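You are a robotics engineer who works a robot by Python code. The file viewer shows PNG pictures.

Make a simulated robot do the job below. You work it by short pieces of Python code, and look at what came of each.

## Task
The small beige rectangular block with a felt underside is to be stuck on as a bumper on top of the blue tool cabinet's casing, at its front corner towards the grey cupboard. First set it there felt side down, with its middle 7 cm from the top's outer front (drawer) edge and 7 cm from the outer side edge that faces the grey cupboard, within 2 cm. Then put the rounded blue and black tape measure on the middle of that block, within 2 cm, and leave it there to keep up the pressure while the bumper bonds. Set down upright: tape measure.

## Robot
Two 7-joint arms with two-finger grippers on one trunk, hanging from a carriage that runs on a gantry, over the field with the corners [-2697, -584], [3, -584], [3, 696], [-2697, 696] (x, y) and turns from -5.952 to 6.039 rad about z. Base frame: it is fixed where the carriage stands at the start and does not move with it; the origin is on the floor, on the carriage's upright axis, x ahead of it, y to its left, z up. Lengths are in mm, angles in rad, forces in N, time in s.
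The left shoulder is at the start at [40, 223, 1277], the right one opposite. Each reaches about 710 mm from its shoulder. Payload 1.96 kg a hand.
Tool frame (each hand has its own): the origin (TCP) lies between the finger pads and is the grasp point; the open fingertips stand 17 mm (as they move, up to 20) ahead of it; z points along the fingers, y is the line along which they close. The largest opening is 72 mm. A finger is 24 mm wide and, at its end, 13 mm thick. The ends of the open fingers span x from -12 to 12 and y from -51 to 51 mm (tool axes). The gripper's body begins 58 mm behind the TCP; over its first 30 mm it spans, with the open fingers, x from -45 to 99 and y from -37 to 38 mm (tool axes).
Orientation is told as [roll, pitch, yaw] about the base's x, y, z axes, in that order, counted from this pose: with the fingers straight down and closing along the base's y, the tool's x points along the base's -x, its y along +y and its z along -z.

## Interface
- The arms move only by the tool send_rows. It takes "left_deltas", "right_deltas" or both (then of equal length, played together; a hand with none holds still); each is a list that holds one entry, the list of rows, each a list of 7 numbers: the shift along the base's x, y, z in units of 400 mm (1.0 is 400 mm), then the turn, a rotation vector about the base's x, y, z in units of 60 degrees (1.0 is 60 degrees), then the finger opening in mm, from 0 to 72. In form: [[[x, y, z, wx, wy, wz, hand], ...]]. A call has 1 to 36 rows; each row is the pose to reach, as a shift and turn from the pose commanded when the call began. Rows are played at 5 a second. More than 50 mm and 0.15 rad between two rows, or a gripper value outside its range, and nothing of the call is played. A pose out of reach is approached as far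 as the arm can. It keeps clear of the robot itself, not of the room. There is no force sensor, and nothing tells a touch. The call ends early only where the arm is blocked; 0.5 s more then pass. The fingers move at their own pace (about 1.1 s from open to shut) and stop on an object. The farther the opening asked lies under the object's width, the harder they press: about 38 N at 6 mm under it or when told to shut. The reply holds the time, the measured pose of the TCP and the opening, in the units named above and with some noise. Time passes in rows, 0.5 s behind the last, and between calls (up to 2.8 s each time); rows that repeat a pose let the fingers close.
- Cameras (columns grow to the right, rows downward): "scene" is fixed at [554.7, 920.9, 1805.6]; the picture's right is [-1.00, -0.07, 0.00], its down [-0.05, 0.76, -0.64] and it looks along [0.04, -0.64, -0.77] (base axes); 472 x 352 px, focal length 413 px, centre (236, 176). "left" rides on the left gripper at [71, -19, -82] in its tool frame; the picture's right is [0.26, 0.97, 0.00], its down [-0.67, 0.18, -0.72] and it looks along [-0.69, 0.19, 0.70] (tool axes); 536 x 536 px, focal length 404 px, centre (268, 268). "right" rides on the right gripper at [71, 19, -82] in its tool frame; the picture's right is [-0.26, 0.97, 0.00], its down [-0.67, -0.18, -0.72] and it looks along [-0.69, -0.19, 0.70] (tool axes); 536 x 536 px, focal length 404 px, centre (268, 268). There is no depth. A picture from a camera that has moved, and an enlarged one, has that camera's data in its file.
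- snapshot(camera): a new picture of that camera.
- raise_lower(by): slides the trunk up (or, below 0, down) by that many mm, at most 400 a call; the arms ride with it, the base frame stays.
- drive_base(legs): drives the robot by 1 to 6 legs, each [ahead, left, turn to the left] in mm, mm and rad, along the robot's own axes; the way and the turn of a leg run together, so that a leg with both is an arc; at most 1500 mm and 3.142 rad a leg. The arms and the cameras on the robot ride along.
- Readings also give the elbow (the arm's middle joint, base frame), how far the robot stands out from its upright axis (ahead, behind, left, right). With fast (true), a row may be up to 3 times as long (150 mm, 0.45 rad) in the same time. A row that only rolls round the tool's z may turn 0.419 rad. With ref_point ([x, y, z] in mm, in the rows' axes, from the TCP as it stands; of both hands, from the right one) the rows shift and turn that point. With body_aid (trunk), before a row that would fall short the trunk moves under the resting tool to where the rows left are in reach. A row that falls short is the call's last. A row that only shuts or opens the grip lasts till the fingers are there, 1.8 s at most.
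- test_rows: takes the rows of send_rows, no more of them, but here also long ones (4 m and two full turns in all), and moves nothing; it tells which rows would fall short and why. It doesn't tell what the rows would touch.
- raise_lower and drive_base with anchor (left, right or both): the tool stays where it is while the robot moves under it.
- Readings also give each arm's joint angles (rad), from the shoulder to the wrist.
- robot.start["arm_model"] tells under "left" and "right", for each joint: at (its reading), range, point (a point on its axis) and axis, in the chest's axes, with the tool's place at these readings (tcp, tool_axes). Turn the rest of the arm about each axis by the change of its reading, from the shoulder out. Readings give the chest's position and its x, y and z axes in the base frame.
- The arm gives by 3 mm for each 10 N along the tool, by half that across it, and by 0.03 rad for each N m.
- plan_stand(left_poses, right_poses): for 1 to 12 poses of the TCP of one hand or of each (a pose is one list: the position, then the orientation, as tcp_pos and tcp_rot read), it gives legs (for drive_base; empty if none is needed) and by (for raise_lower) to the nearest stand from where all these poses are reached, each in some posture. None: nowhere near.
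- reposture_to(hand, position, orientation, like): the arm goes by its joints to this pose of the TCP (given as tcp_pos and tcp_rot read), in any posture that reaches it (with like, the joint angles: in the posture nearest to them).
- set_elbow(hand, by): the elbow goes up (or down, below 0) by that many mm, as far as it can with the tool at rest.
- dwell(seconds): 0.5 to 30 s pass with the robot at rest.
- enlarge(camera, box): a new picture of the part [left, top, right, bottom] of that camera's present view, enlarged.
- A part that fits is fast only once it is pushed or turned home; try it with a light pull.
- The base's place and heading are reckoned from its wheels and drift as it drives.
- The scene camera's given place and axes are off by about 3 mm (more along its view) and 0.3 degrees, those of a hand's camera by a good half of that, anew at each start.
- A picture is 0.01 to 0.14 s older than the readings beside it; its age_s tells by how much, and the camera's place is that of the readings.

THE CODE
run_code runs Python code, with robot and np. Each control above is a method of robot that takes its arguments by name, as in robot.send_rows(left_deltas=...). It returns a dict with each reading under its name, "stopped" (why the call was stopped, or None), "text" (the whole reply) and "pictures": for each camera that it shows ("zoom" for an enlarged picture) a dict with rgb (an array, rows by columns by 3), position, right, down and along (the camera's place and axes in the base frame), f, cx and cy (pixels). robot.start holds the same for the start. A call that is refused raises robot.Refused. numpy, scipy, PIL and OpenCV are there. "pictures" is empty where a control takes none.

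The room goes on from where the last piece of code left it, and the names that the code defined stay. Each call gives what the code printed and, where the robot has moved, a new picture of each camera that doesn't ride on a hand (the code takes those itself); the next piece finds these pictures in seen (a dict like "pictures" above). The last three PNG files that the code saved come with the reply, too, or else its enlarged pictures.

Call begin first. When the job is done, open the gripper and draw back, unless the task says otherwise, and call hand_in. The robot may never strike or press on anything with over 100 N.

Request:
begin()

```text
The code runs in /workdir/runs/start0.
clock: 0.0
left_tcp_pos: [374.5, 247.6, 1205.9]
left_tcp_rot: [0.0, 0.0, 0.0]
left_grip_width: 72.1
left_joint angles: [2.859, 0.017, -0.079, 1.927, -0.009, -0.932, -0.073]
left_elbow: [138.3, 229.2, 1517.6]
right_tcp_pos: [310.6, -20.8, 1262.2]
right_tcp_rot: [0.001, -0.001, -0.001]
right_grip_width: 71.8
right_joint angles: [2.7, 0.061, 1.087, 1.744, 0.929, -1.04, 0.183]
right_elbow: [164.7, -213.4, 1508.9]
trunk travel left (down, up): [-600.0, 240.0]
robot x, y, heading: [-0.1, -3.5, 0.001]
stands out: [420.0, 94.0, 300.0, 287.0]
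chest position: [0.1, 0.1, 1276.9]
chest axes: [[1.0, 0.0, 0.0], [0.0, 1.0, 0.0], [0.0, 0.0, 1.0]]
at 0 s; pictures: scene
```

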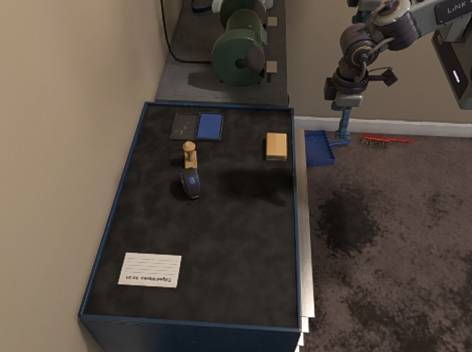

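```python
from PIL import Image
import json
print(robot.start.keys())
print(robot.start['arm_model'])
def save(p,name,scale=1):
    im=Image.fromarray(p['rgb'])
    if scale!=1: im=im.resize((int(im.width*scale),int(im.height*scale)),Image.LANCZOS)
    im.save(name)
s=robot.snapshot(camera='scene')
print(s['text'])
print({k:v for k,v in s['pictures']['scene'].items() if k!='rgb'})
S0=s['pictures']['scene']
save(S0,'scene.png',3)
l=robot.snapshot(camera='left'); r=robot.snapshot(camera='right')
L0=l['pictures']['left']; R0=r['pictures']['right']
save(L0,'l.png',1.5); save(R0,'r.png',1.5)
for p in (L0,R0): print({k:v for k,v in p.items() if k!='rgb'})
```

```text
dict_keys(['stopped', 'text', 'clock', 'left_tcp_pos', 'left_tcp_rot', 'left_grip_width', 'left_joint angles', 'left_elbow', 'right_tcp_pos', 'right_tcp_rot', 'right_grip_width', 'right_joint angles', 'right_elbow', 'trunk travel left (down, up)', 'robot x, y, heading', 'stands out', 'chest position', 'chest axes', 'pictures', 'arm_model'])
{'left': {'at': [2.85955, 0.0171, -0.07837, 1.92615, -0.0089, -0.9327, -0.07278], 'range': [[-1.15192, 2.96706], [-0.40143, 2.56563], [-2.56563, 2.56563], [0.03491, 2.51327], [-1.46608, 1.46608], [-2.00713, 2.00713], [-3.00197, 3.00197]], 'point': [[40.0, 157.9, 0.0], [40.0, 222.7, 0.0], [61.8, 224.0, 75.1], [139.1, 229.3, 242.5], [318.9, 244.3, 143.4], [374.5, 248.3, 102.0], [374.5, 248.3, 47.0]], 'axis': [[0.0, -1.0, 0.0], [-0.9605, 0.0, 0.2784], [-0.2783, -0.0171, -0.9603], [-0.0799, 0.9968, 0.0054], [0.5939, 0.0433, 0.8033], [0.0728, -0.9974, -0.0001], [-0.0001, -0.0001, 1.0]], 'slides': [False, False, False, False, False, False, False], 'tcp': [374.5, 248.3, -71.0], 'tool_axes': [[-1.0, 0.0, -0.0001], [0.0, 1.0, 0.0001], [0.0001, 0.0001, -1.0]]}, 'right': {'at': [2.69933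, 0.06109, 1.08751, 1.74411, 0.92799, -1.04004, 0.18274], 'range': [[-1.15192, 2.96706], [-0.40143, 2.56563], [-2.56563, 2.56563], [0.03491, 2.51327], [-1.46608, 1.46608], [-2.00713, 2.00713], [-3.00197, 3.00197]], 'point': [[40.0, -157.9, 0.0], [40.0, -222.7, 0.0], [73.4, -227.5, 70.5], [163.6, -214.0, 230.9], [251.5, -31.7, 193.0], [310.3, -20.9, 157.9], [310.4, -20.9, 102.9]], 'axis': [[0.0, -1.0, 0.0], [0.9038, 0.0, -0.4281], [0.4273, -0.061, 0.9021], [-0.7881, 0.4639, 0.4046], [-0.4973, -0.0923, -0.8627], [0.1821, -0.9833, 0.0003], [0.0004, -0.0002, -1.0]], 'slides': [False, False, False, False, False, False, False], 'tcp': [310.4, -20.9, -15.1], 'tool_axes': [[-1.0, -0.0003, -0.0004], [-0.0003, 1.0, -0.0002], [0.0004, -0.0002, -1.0]]}}
taken
{'position': array([ 554.7,  920.9, 1805.6]), 'right': array([-0.9976, -0.0693,  0.    ]), 'down': array([-0.0531,  0.7648, -0.6421]), 'along': array([ 0.0445, -0.6405, -0.7667]), 'f': 413.3, 'cx': 236.0, 'cy': 176.0, 'age_s': 0.033}
{'position': array([ 303.5,  229.8, 1288.2]), 'right': array([-0.2631,  0.9648,  0.0018]), 'down': array([0.6742, 0.1825, 0.7156]), 'along': array([ 0.6901,  0.1895, -0.6985]), 'f': 404.0, 'cx': 268.0, 'cy': 268.0, 'age_s': 0.027}
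{'position': array([ 238.4,   -2. , 1344. ]), 'right': array([2.621e-01, 9.650e-01, 3.000e-04]), 'down': array([ 0.6745, -0.1834,  0.715 ]), 'along': array([ 0.6901, -0.1871, -0.6991]), 'f': 404.0, 'cx': 268.0, 'cy': 268.0, 'age_s': 0.017}
at 0 s; pictures: scene.png, l.png, r.png
```

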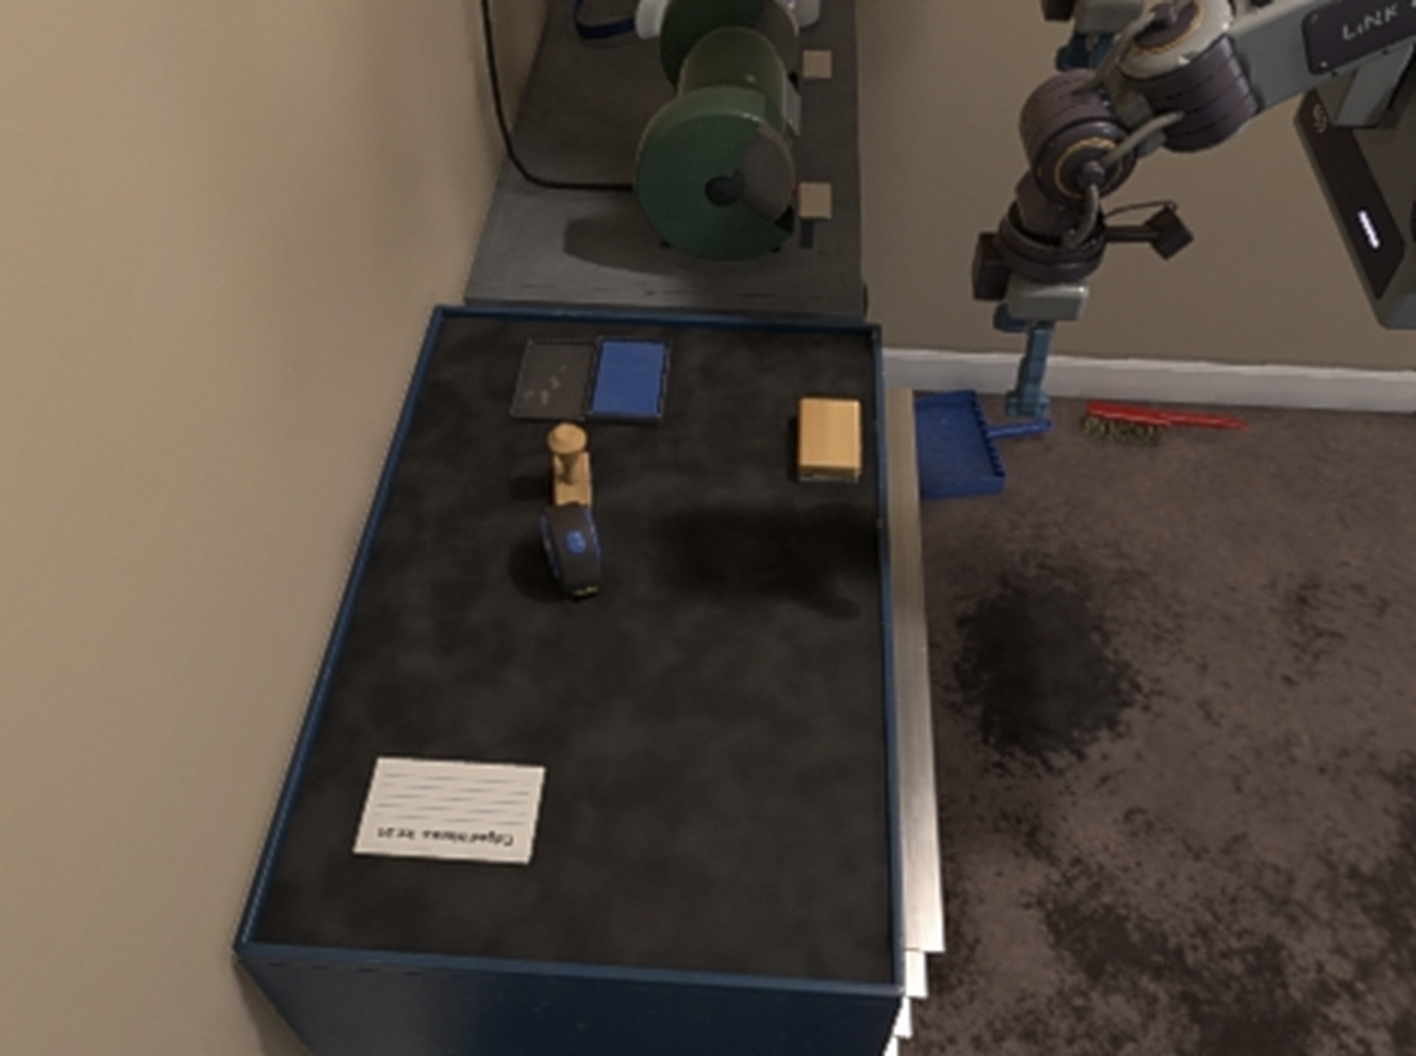

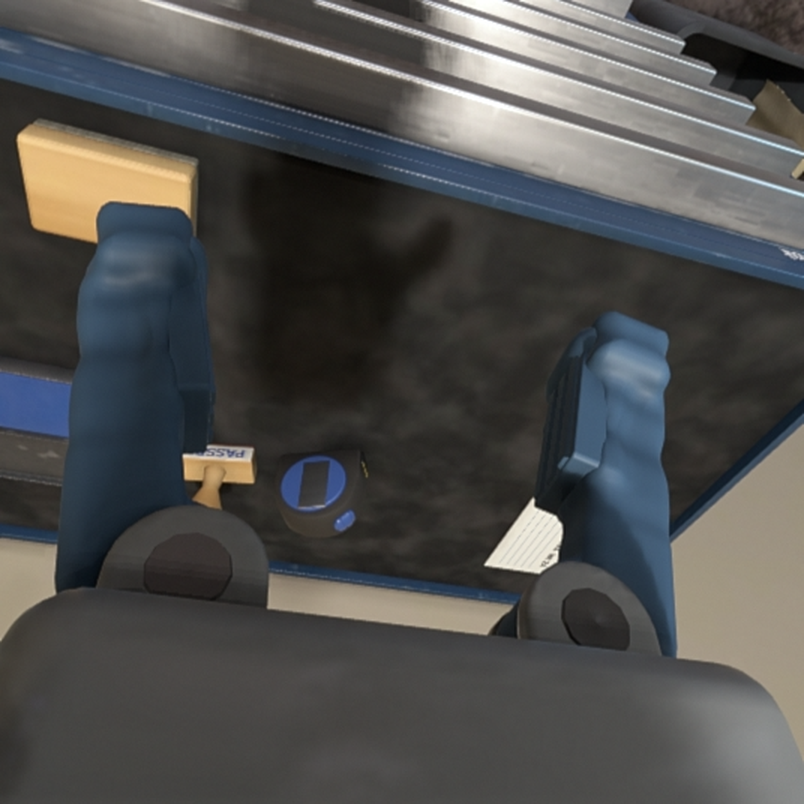

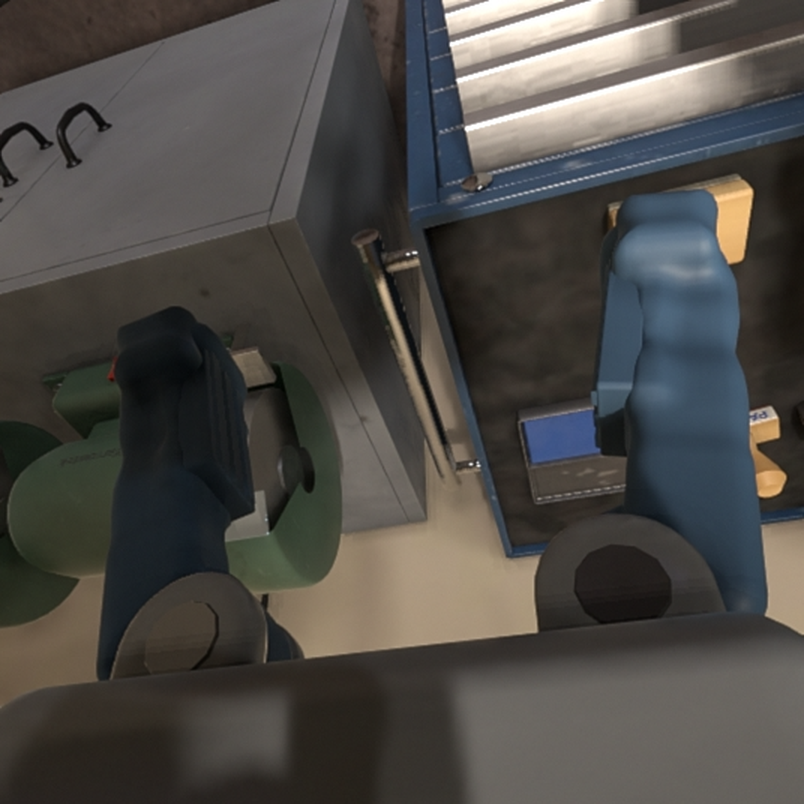

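```python
def ray(p,u,v):
    d=np.array(p['along'])+np.array(p['right'])*(u-p['cx'])/p['f']+np.array(p['down'])*(v-p['cy'])/p['f']
    return np.array(p['position'],float), d/np.linalg.norm(d)
def tri(obs):
    A=np.zeros((3,3));b=np.zeros(3);rs=[]
    for p,u,v in obs:
        o,d=ray(p,u,v);M=np.eye(3)-np.outer(d,d);A+=M;b+=M@o;rs.append((o,M))
    x=np.linalg.solve(A,b)
    return x.round(1),[round(float(np.linalg.norm(M@(x-o))),1) for o,M in rs]
def onz(p,u,v,z):
    o,d=ray(p,u,v);return (o+d*(z-o[2])/d[2]).round(1)
def proj(p,x):
    d=np.array(x,float)-np.array(p['position'])
    z=d@np.array(p['along'])
    return np.array([p['cx']+p['f']*(d@np.array(p['right']))/z,p['cy']+p['f']*(d@np.array(p['down']))/z])
print(tri([(S0,877/3,326/3),(R0,415/1.5,212/1.5)]))
print(tri([(S0,437/3,307/3),(R0,507/1.5,557/1.5)]))
print(tri([(S0,577/3,541/3),(L0,344/1.5,521/1.5)]))
print(tri([(S0,861/3,468/3),(L0,194/1.5,172/1.5),(R0,752/1.5,190/1.5)]))
z=robot.enlarge(camera='scene',box=[230,90,320,180])
Z1=z['pictures']['zoom'];print({k:v for k,v in Z1.items() if k!='rgb'},Z1['rgb'].shape)
z=robot.enlarge(camera='scene',box=[150,125,230,205])
Z2=z['pictures']['zoom']
z=robot.enlarge(camera='left',box=[110,270,260,380])
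Z3=z['pictures']['zoom']
```

```text
(array([444. , -50.7, 967.9]), [8.4, 8.4])
(array([901.6, -52. , 969.5]), [2.5, 2.5])
(array([ 704.5,  291.8, 1025.4]), [1.3, 1.3])
(array([467.9, 161.8, 987.1]), [3.9, 2.9, 1.5])
{'position': array([ 554.7,  920.9, 1805.6]), 'right': array([-0.9976, -0.0693,  0.    ]), 'down': array([-0.0531,  0.7648, -0.6421]), 'along': array([ 0.0445, -0.6405, -0.7667]), 'f': 1616.5, 'cx': 83.5, 'cy': 336.4, 'age_s': 0.033} (352, 472, 3)
at 0 s; pictures: 005_zoom.png, 006_zoom.png, 007_zoom.png
```

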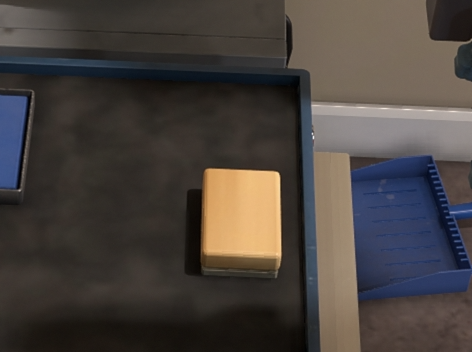

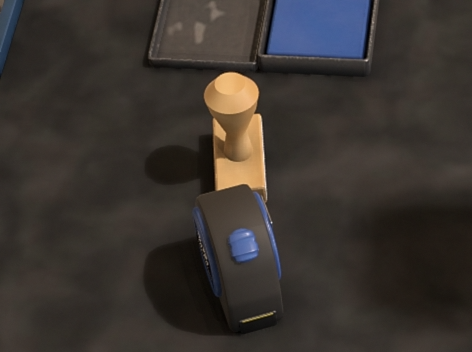

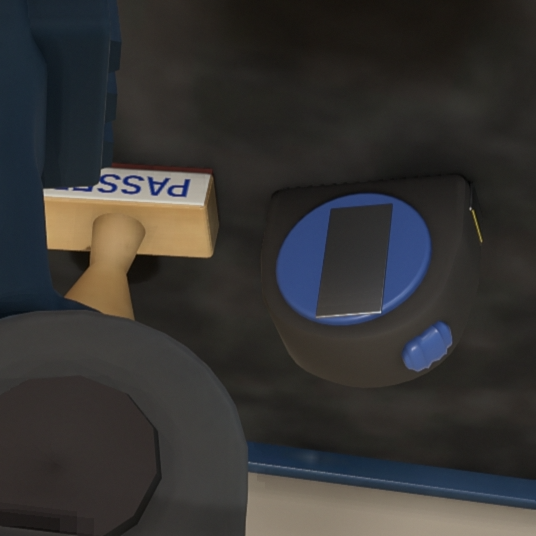

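```python
from scipy.spatial.transform import Rotation as Rot
RD=np.diag([-1.,1,-1])
state={}
def upd(r):
    for k,v in r.items():
        if k not in('pictures','text'): state[k]=v
    return r
upd(robot.start)
def Rm(rpy): return Rot.from_euler('xyz',rpy).as_matrix()
def pose(h): return np.array(state[h+'_tcp_pos'],float), Rm(state[h+'_tcp_rot'])
grip={'left':72,'right':72}
def mkrows(h,pos,rpy,g=None,step=35,astep=0.11,hold=1,n=None):
    p0,Rc=pose(h)
    dp=np.array(pos,float)-p0 if pos is not None else np.zeros(3)
    rv=Rot.from_matrix(Rm(rpy)@Rc.T).as_rotvec() if rpy is not None else np.zeros(3)
    if n is None: n=int(max(1,np.ceil(np.linalg.norm(dp)/step),np.ceil(np.linalg.norm(rv)/astep)))
    g=grip[h] if g is None else g
    rows=[list(dp*i/n/400)+list(rv*i/n/(np.pi/3))+[g] for i in range(1,n+1)]
    rows+= [rows[-1]]*hold
    return [[float(x) for x in r] for r in rows]
def show(h=None):
    for hh in ([h] if h else ['left','right']):
        print(hh,state[hh+'_tcp_pos'],state[hh+'_tcp_rot'],'g',state[hh+'_grip_width'],'elb',state[hh+'_elbow'],'q',state[hh+'_joint angles'])
def move(h,pos,rpy=None,g=None,**k):
    rows=mkrows(h,pos,rpy,g,**k)
    if g is not None: grip[h]=g
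    r=upd(robot.send_rows(**{h+'_deltas':[rows]}))
    if r['stopped']: print('STOPPED',r['stopped'],r['text'])
    show(h)
    return r
def test(h,pos,rpy=None,**k):
    rows=mkrows(h,pos,rpy,**k)
    r=robot.test_rows(**{h+'_deltas':[rows]}); print(r['text']); return r
def snap(c,name=None,scale=1.5):
    p=robot.snapshot(camera=c)['pictures'][c]
    if name: save(p,name,scale)
    return p
test('left',[705,270,1000],[0,0,1.57])
test('left',[490,125,975],[0,0,1.57])
test('left',[490,125,975],[0,0,-1.57])
test('right',[490,125,975],[0,0,1.57])
for yaw in (1.57,-1.57):
    print(robot.plan_stand(left_poses=[[705,270,1000,0,0,yaw],[705,270,1100,0,0,yaw],[514,20,1100,0,0,yaw],[514,20,1030,0,0,yaw]])['text'])
    print(robot.plan_stand(right_poses=[[705,270,1000,0,0,yaw],[705,270,1100,0,0,yaw],[514,20,1100,0,0,yaw],[514,20,1030,0,0,yaw]])['text'])
```

```text
left hand would fall short: row 10, 11, 12, 13, 14, 15, 16 (row 10: the arm is stretched; short by 23.0 mm and 0.087 rad; no clear posture reaches the last pose from here; with body_aid the robot looks for a place from which the rows are in reach)
every row is in reach
every row is in reach
right hand would fall short: row 9, 10, 11, 12, 13, 14, 15, 16 (row 9: joint 2 at its end (1 is at the shoulder); short by 8.0 mm and 0.035 rad; no clear posture reaches the last pose from here; with body_aid the robot looks for a place from which the rows are in reach)
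legs: [[0.0, 150.0, 0.0], [0.0, 0.0, -1.047]]
by: 0.0
legs: [[0.0, 150.0, 0.0], [0.0, 0.0, 1.571]]
by: 0.0
legs: [[0.0, 150.0, 0.0], [0.0, 0.0, -1.047]]
by: 0.0
legs: [[0.0, 150.0, 0.0], [0.0, 0.0, 1.571]]
by: 0.0
at 0 s; pictures: scene
```

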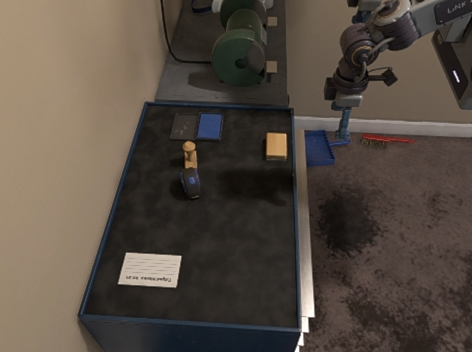

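```python
move('right',[280,-230,1262],[0,0,0])
R1=snap('right')
move('left',[430,60,1130],[0,0.3,0])
L1=snap('left','l1.png',2)
move('left',[430,150,1130],[0,0.3,0])
L2=snap('left','l2.png',2)
```

```text
right [280.0, -230.0, 1259.9] [0.003, -0.001, -0.001] g 71.8 elb [97.6, -371.9, 1486.6] q [2.951, 0.681, 0.813, 2.157, 1.297, -0.948, -0.37]
left [430.0, 61.6, 1129.9] [0.0, 0.3, -0.002] g 72.1 elb [253.8, 159.3, 1413.7] q [2.244, -0.211, 0.321, 1.215, 0.047, -1.299, 0.335]
left [431.0, 150.2, 1129.9] [-0.003, 0.3, -0.002] g 72.1 elb [248.7, 195.0, 1432.2] q [2.32, -0.086, 0.148, 1.377, -0.005, -1.236, 0.175]
at 5 s; pictures: scene, l1.png, l2.png
```

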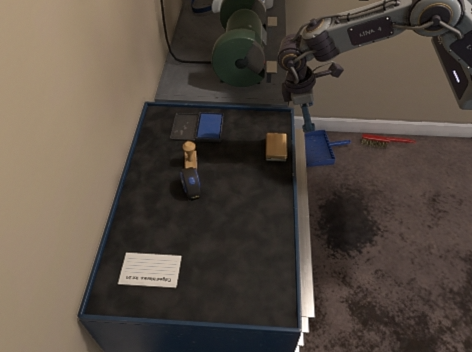

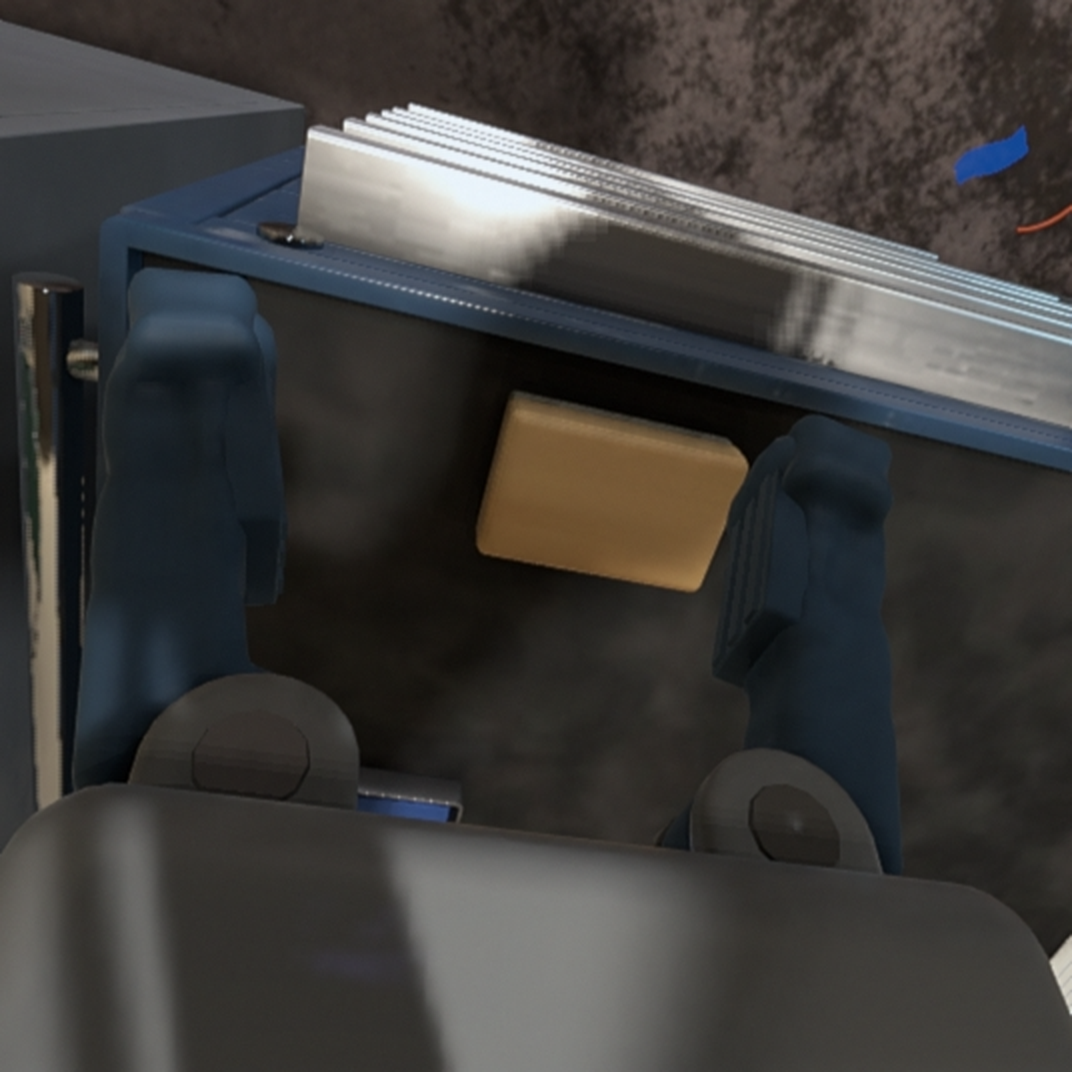

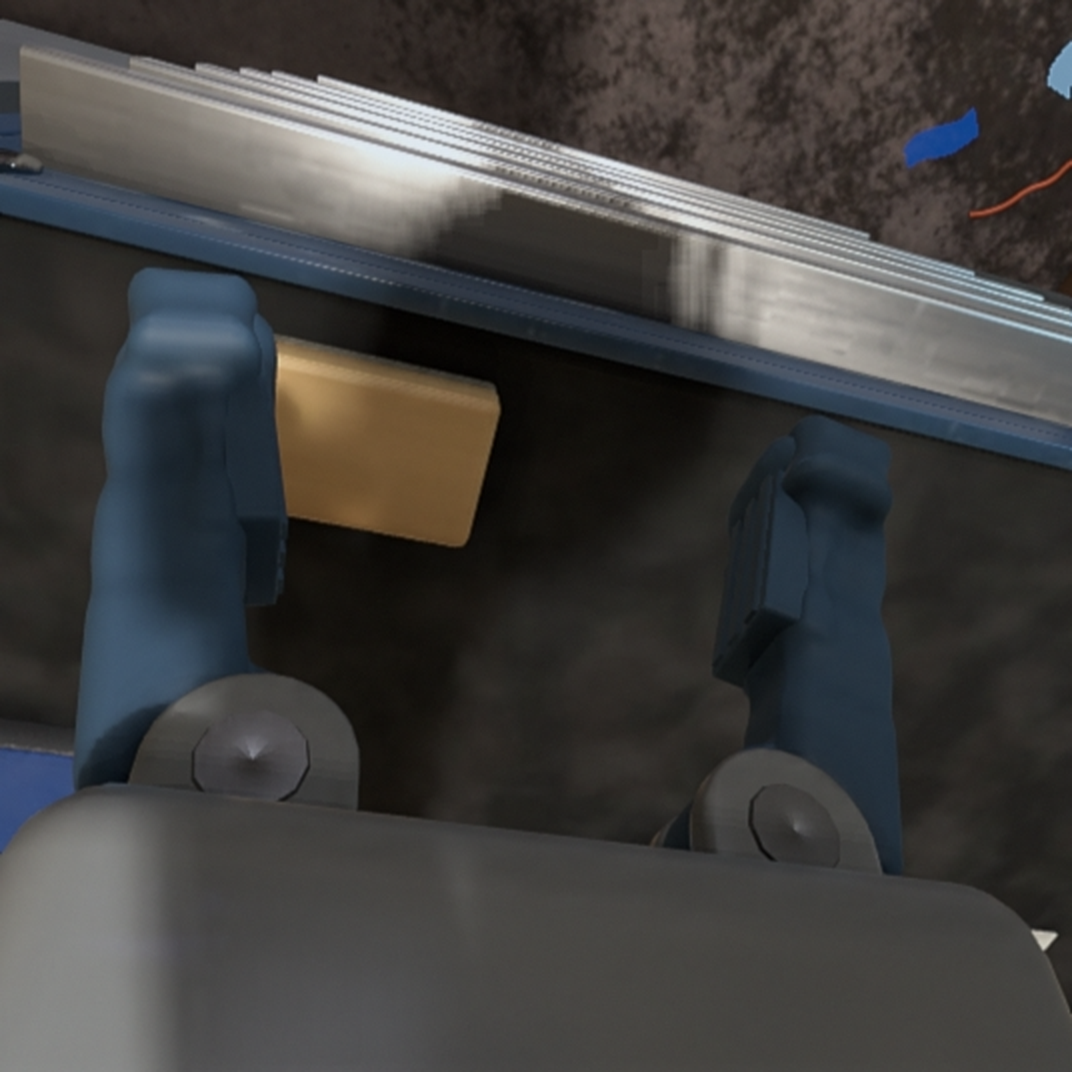

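```python
move('left',[400,90,1050],[0,0,0])
L3=snap('left','l3.png',2)
move('left',[430,-10,1130],[0,0.3,0])
L4=snap('left','l4.png',2)
print(tri([(L1,698/2,591/2),(L2,463/2,547/2)]))
print(tri([(L1,310/2,126/2),(L2,22/2,46/2),(Z1,349,153)]))
```

```text
left [399.7, 89.3, 1050.8] [0.006, 0.004, 0.0] g 72.1 elb [239.4, 155.5, 1433.6] q [2.349, -0.23, 0.284, 1.735, 0.059, -0.593, 0.328]
left [429.8, -10.9, 1129.8] [-0.002, 0.298, 0.0] g 72.1 elb [256.5, 125.0, 1385.0] q [2.136, -0.349, 0.403, 0.974, 0.077, -1.391, 0.452]
(array([523.3, 160.2, 983.4]), [0.2, 0.2])
(array([410. ,  -1.1, 936.8]), [2.0, 3.0, 3.6])
at 8 s; pictures: scene, l3.png, l4.png
```

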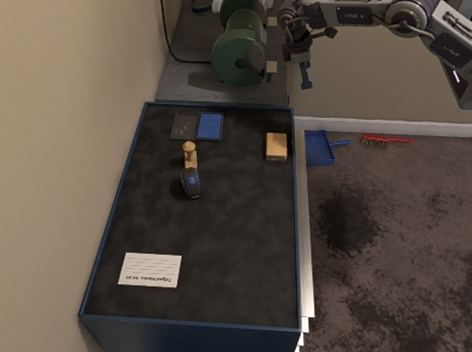

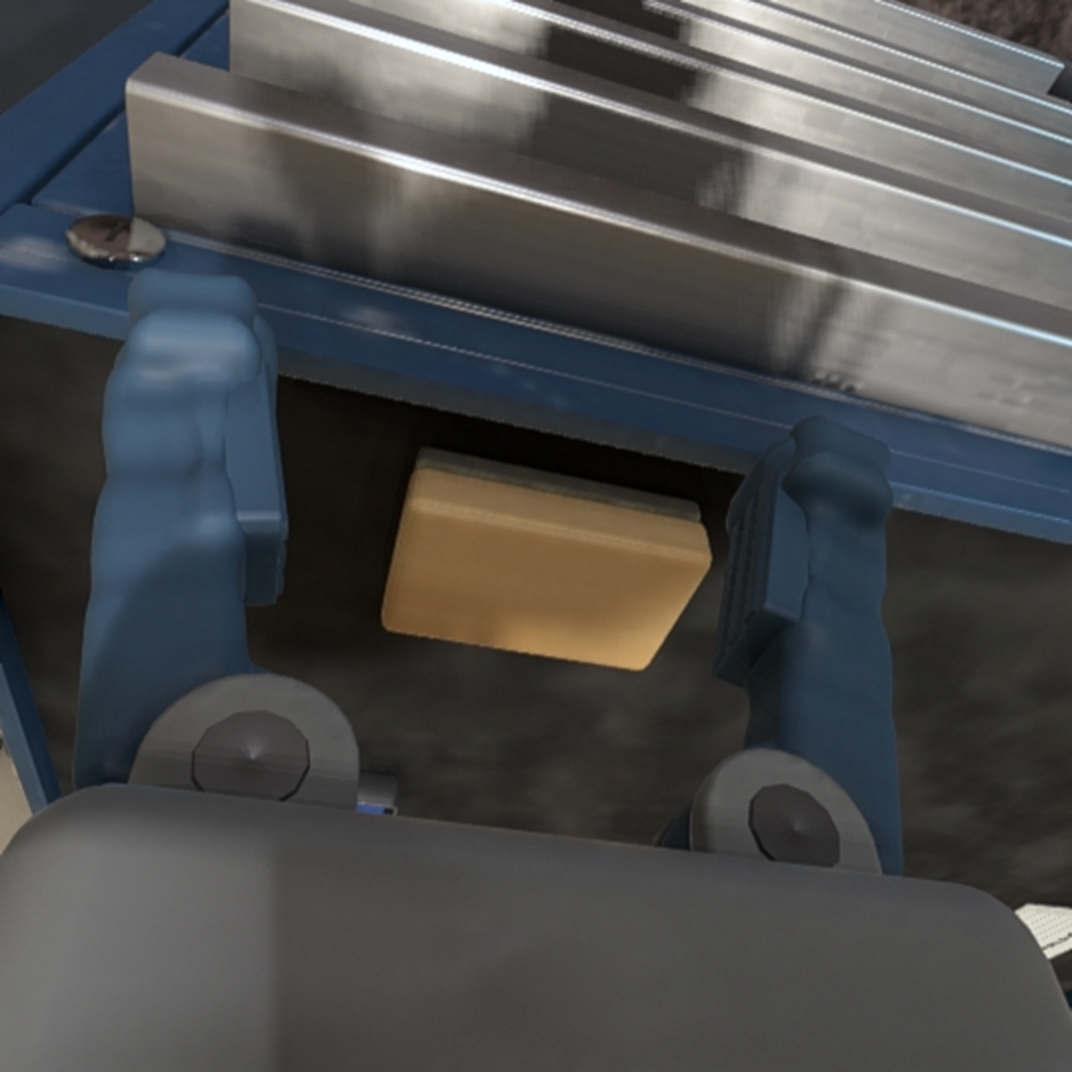

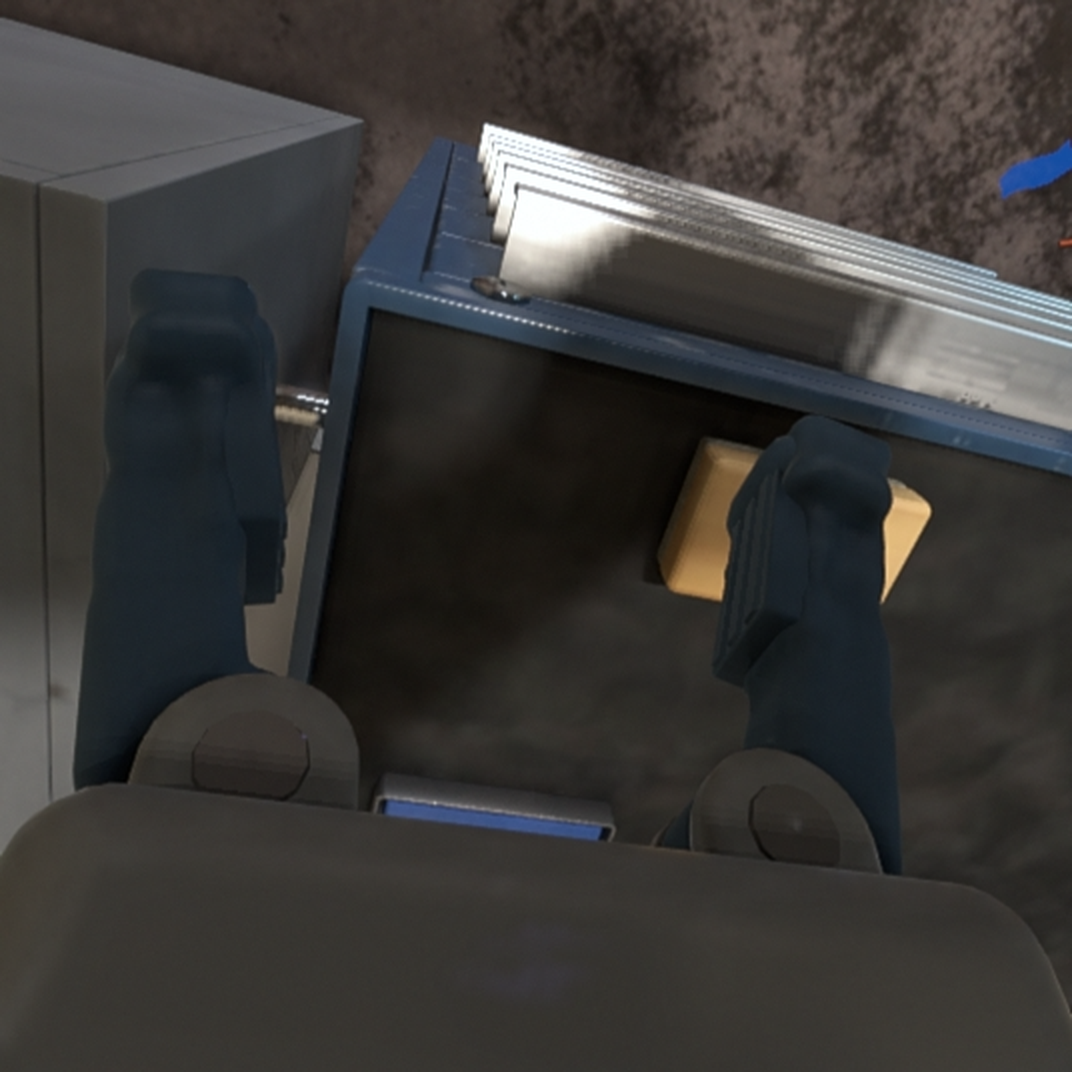

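```python
print('inner',tri([(L4,371/2,307/2),(L1,130/2,248/2)]),tri([(L4,371/2,307/2),(L1,130/2,248/2),(R0,424/1.5,229/1.5),(Z1,300,77)]))
print('outer',tri([(L4,346/2,281/2),(L1,102/2,221/2)]),tri([(L4,346/2,281/2),(L1,102/2,221/2),(R0,411/1.5,212/1.5),(Z1,310,69)]))
print('b++',tri([(L1,700/2,593/2),(L2,465/2,549/2),(L3,645/2,672/2)]),tri([(L1,700/2,593/2),(L2,465/2,549/2),(L3,645/2,672/2),(Z1,202,259)]))
print('b+-',tri([(L1,476/2,552/2),(L3,381/2,628/2),(L4,668/2,592/2)]),tri([(L1,476/2,552/2),(L3,381/2,628/2),(L4,668/2,592/2),(Z1,204,168)]))
print('f--',tri([(L3,421/2,448/2),(L1,513/2,391/2),(L4,704/2,437/2)]))
print('f-+',tri([(L3,699/2,504/2),(L1,730/2,437/2)]),tri([(L3,699/2,504/2),(L1,730/2,437/2),(Z1,277,278)]))
print('t-+',tri([(L3,711/2,560/2),(L1,748/2,463/2),(L2,501/2,402/2),(L4,932/2,508/2)]))
for u,v in [(204,168),(202,259),(280,171),(281,261)]: print(onz(Z1,u,v,984))
for p,pts in [(L1,[(130,248),(500,334),(1000,456)]),(L4,[(371,307),(311,680),(1060,474)]),(L2,[(0,213),(1060,467)]),(L3,[(0,313),(1060,540)])]:
    print([onz(p,u/2,v/2,970) for u,v in pts])
```

```text
inner (array([452.2, -45.9, 963.6]), [0.3, 0.3]) (array([450.5, -44.7, 972. ]), [1.1, 1.5, 3.2, 4.5])
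outer (array([446.9, -55. , 960.5]), [0.4, 0.4]) (array([442.5, -52.5, 971.2]), [2.0, 2.7, 8.9, 6.1])
b++ (array([523. , 160.5, 985.4]), [0.3, 0.3, 0.3]) (array([524.3, 160.7, 984.4]), [1.0, 0.7, 0.2, 1.5])
b+- (array([523.9,  76.7, 983.7]), [0.2, 0.6, 0.5]) (array([523.6,  75.6, 986. ]), [1.4, 2.0, 1.0, 4.0])
f-- (array([471.2,  77.9, 960.9]), [0.7, 0.5, 1.0])
f-+ (array([469.2, 158.4, 964. ]), [0.2, 0.2]) (array([470.1, 157.7, 964.8]), [1.4, 1.1, 2.5])
t-+ (array([470.8, 160.1, 982.4]), [1.3, 0.4, 1.7, 1.0])
[526.1  69.3 984. ]
[525.6 159.3 984. ]
[471.1  68.6 984. ]
[471.2 157.4 984. ]
[array([450.9, -43.8, 970. ]), array([450.6,  68.6, 970. ]), array([452.1, 257. , 970. ])]
[array([450.2, -45.5, 970. ]), array([600.7, -45.4, 970. ]), array([451.5, 210. , 970. ])]
[array([450.5,   9.3, 970. ]), array([451.7, 370.3, 970. ])]
[array([450.2, -19.5, 970. ]), array([450.5, 262.9, 970. ])]
at 8 s; pictures: none, as the robot has not moved
```

```python
move('left',[497.5,117.5,1120],[0,0,np.pi/2])
move('left',[497.5,117.5,1040],[0,0,np.pi/2])
L5=snap('left','l5.png',2)
Z4=robot.enlarge(camera='scene',box=[235,85,325,175])['pictures']['zoom']
save(Z4,'z4.png',2)
```

```text
left [496.5, 118.5, 1119.8] [-0.004, -0.003, 1.575] g 72.1 elb [267.0, 189.6, 1399.1] q [2.162, -0.065, 0.49, 1.141, 0.677, -0.953, 1.333]
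left [497.7, 117.3, 1039.7] [0.003, 0.002, 1.569] g 72.1 elb [288.0, 193.4, 1358.7] q [1.972, -0.065, 0.482, 1.101, 0.623, -0.81, 1.349]
at 13 s; pictures: scene, l5.png, z4.png
```

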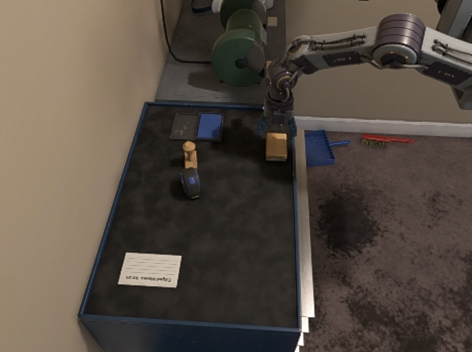

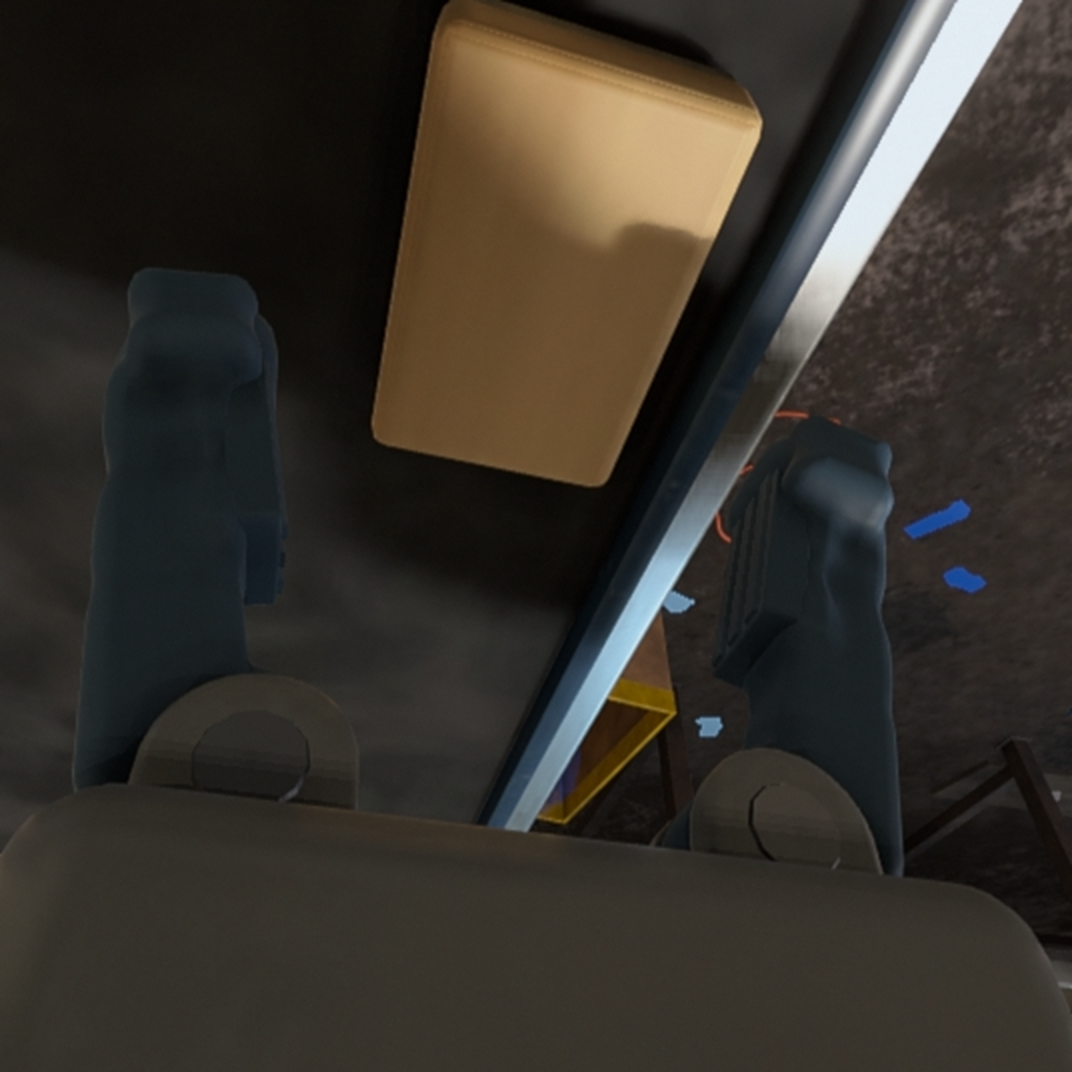

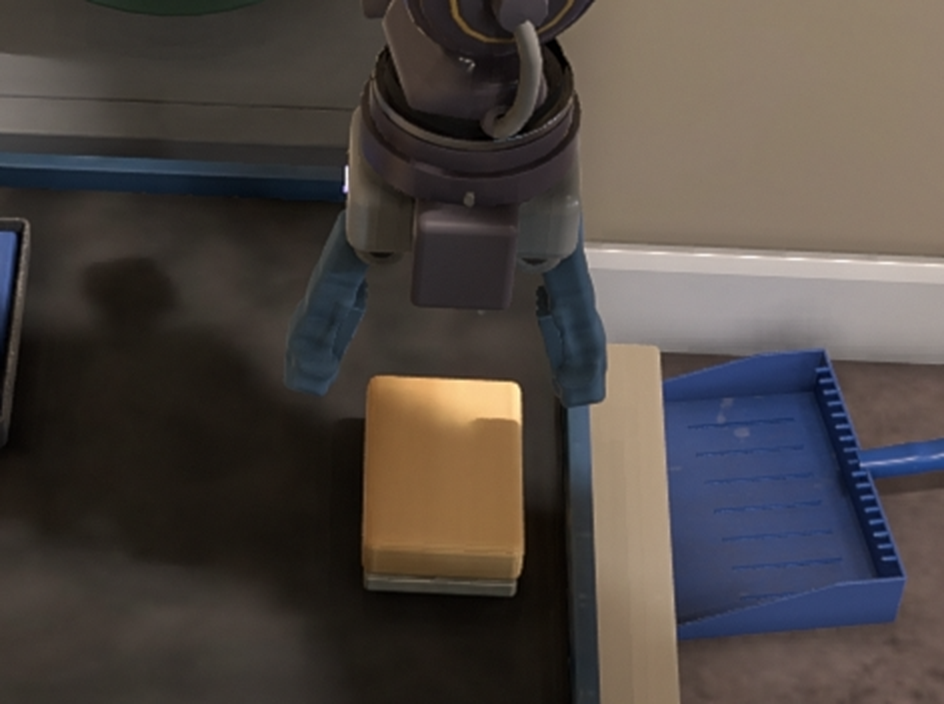

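```python
for z in (983,986):
    print(z,[onz(L5,u/2,v/2,z) for u,v in [(433,22),(764,124),(605,490),(371,441)]])
print(tri([(L1,700/2,593/2),(L2,465/2,549/2),(L3,645/2,672/2),(L5,371/2,441/2)]))
print(tri([(L1,476/2,552/2),(L3,381/2,628/2),(L4,668/2,592/2),(L5,433/2,24/2)]))
print('rim',[onz(L5,u/2,v/2,970) for u,v in [(915,0),(955,0),(700,400),(727,400),(485,820)]])
def ony(p,u,v,y):
    o,d=ray(p,u,v);return (o+d*(y-o[1])/d[1]).round(1)
print([ony(Z4,u/2,v/2,127) for u,v in [(286,385),(326,393),(562,405),(606,400),(365,310),(540,320)]])
print('blk side',[ony(Z4,u/2,v/2,160) for u,v in [(362,548),(524,553),(364,572),(364,590),(516,596)]])
```

```text
983 [array([522.2,  82. , 983. ]), array([468.1,  82.4, 983. ]), array([467.7, 164.9, 983. ]), array([521.8, 164.2, 983. ])]
986 [array([522.1,  81.3, 986. ]), array([469.2,  81.6, 986. ]), array([468.7, 162.4, 986. ]), array([521.7, 161.7, 986. ])]
(array([521.9, 160.1, 986.9]), [0.5, 0.6, 0.6, 0.6])
(array([522.5,  77.6, 985.6]), [1.2, 0.7, 2.2, 3.9])
rim [array([448.7,  62.4, 970. ]), array([442.4,  60.8, 970. ]), array([450.9, 143.9, 970. ]), array([444.9, 142.3, 970. ]), array([452.6, 365.8, 970. ])]
[array([ 555.9,  127. , 1033.1]), array([ 542.1,  127. , 1030.2]), array([ 461.9,  127. , 1030. ]), array([ 447.4,  127. , 1033.3]), array([ 531. ,  127. , 1069.3]), array([ 473.1,  127. , 1068.5])]
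blk side [array([526.8, 160. , 989.2]), array([471.4, 160. , 990.8]), array([525.4, 160. , 977.1]), array([524.9, 160. , 967.8]), array([472.1, 160. , 968.8])]
at 13 s; pictures: none, as the robot has not moved
```

```python
move('left',[498,120,1010],[0,0,np.pi/2],g=63,hold=3)
L6=snap('left','l6.png',2)
Z5=robot.enlarge(camera='scene',box=[245,110,310,175])['pictures']['zoom']
save(Z5,'z5.png',2)
```

```text
left [498.9, 120.8, 1009.8] [0.005, 0.002, 1.569] g 62.9 elb [296.2, 189.0, 1332.1] q [1.892, -0.07, 0.466, 1.061, 0.599, -0.77, 1.347]
at 14 s; pictures: scene, l6.png, z5.png
```

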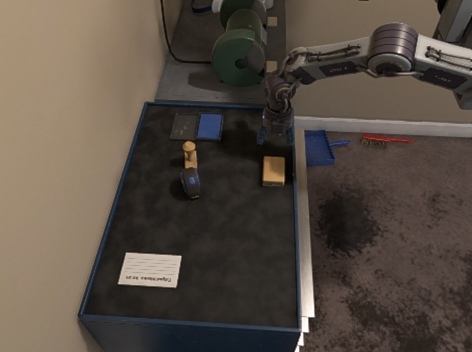

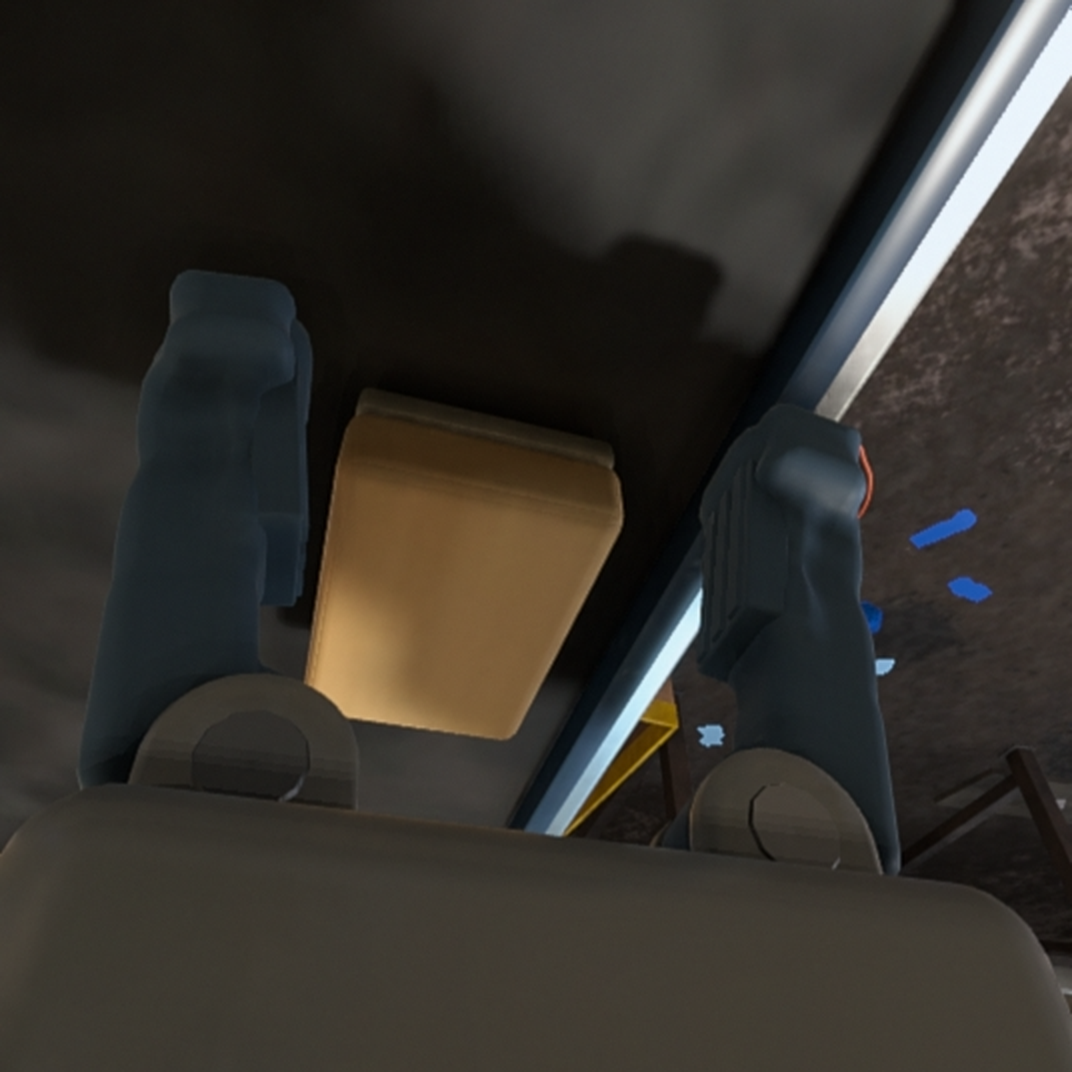

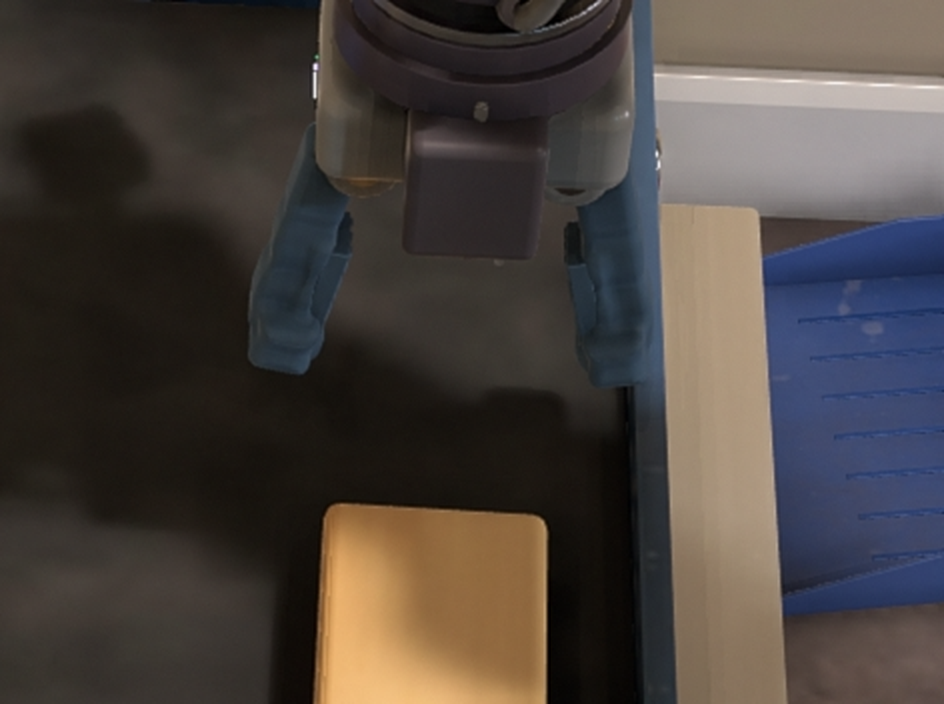

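```python
print([onz(L6,u/2,v/2,986) for u,v in [(333,462),(622,527),(513,742),(303,712)]])
move('left',[500,150,1060],[0,0,np.pi/2],g=72,hold=3)
L7=snap('left','l7.png',2)
Z6=robot.enlarge(camera='scene',box=[235,120,315,200])['pictures']['zoom']
save(Z6,'z6.png',2)
```

```text
[array([526.5, 145.9, 986. ]), array([472.9, 148.2, 986. ]), array([474., 229., 986.]), array([526.8, 228.2, 986. ])]
left [500.9, 148.9, 1061.5] [-0.007, 0.001, 1.578] g 72.0 elb [284.0, 214.7, 1372.8] q [2.044, 0.012, 0.464, 1.168, 0.627, -0.813, 1.304]
at 15 s; pictures: scene, l7.png, z6.png
```

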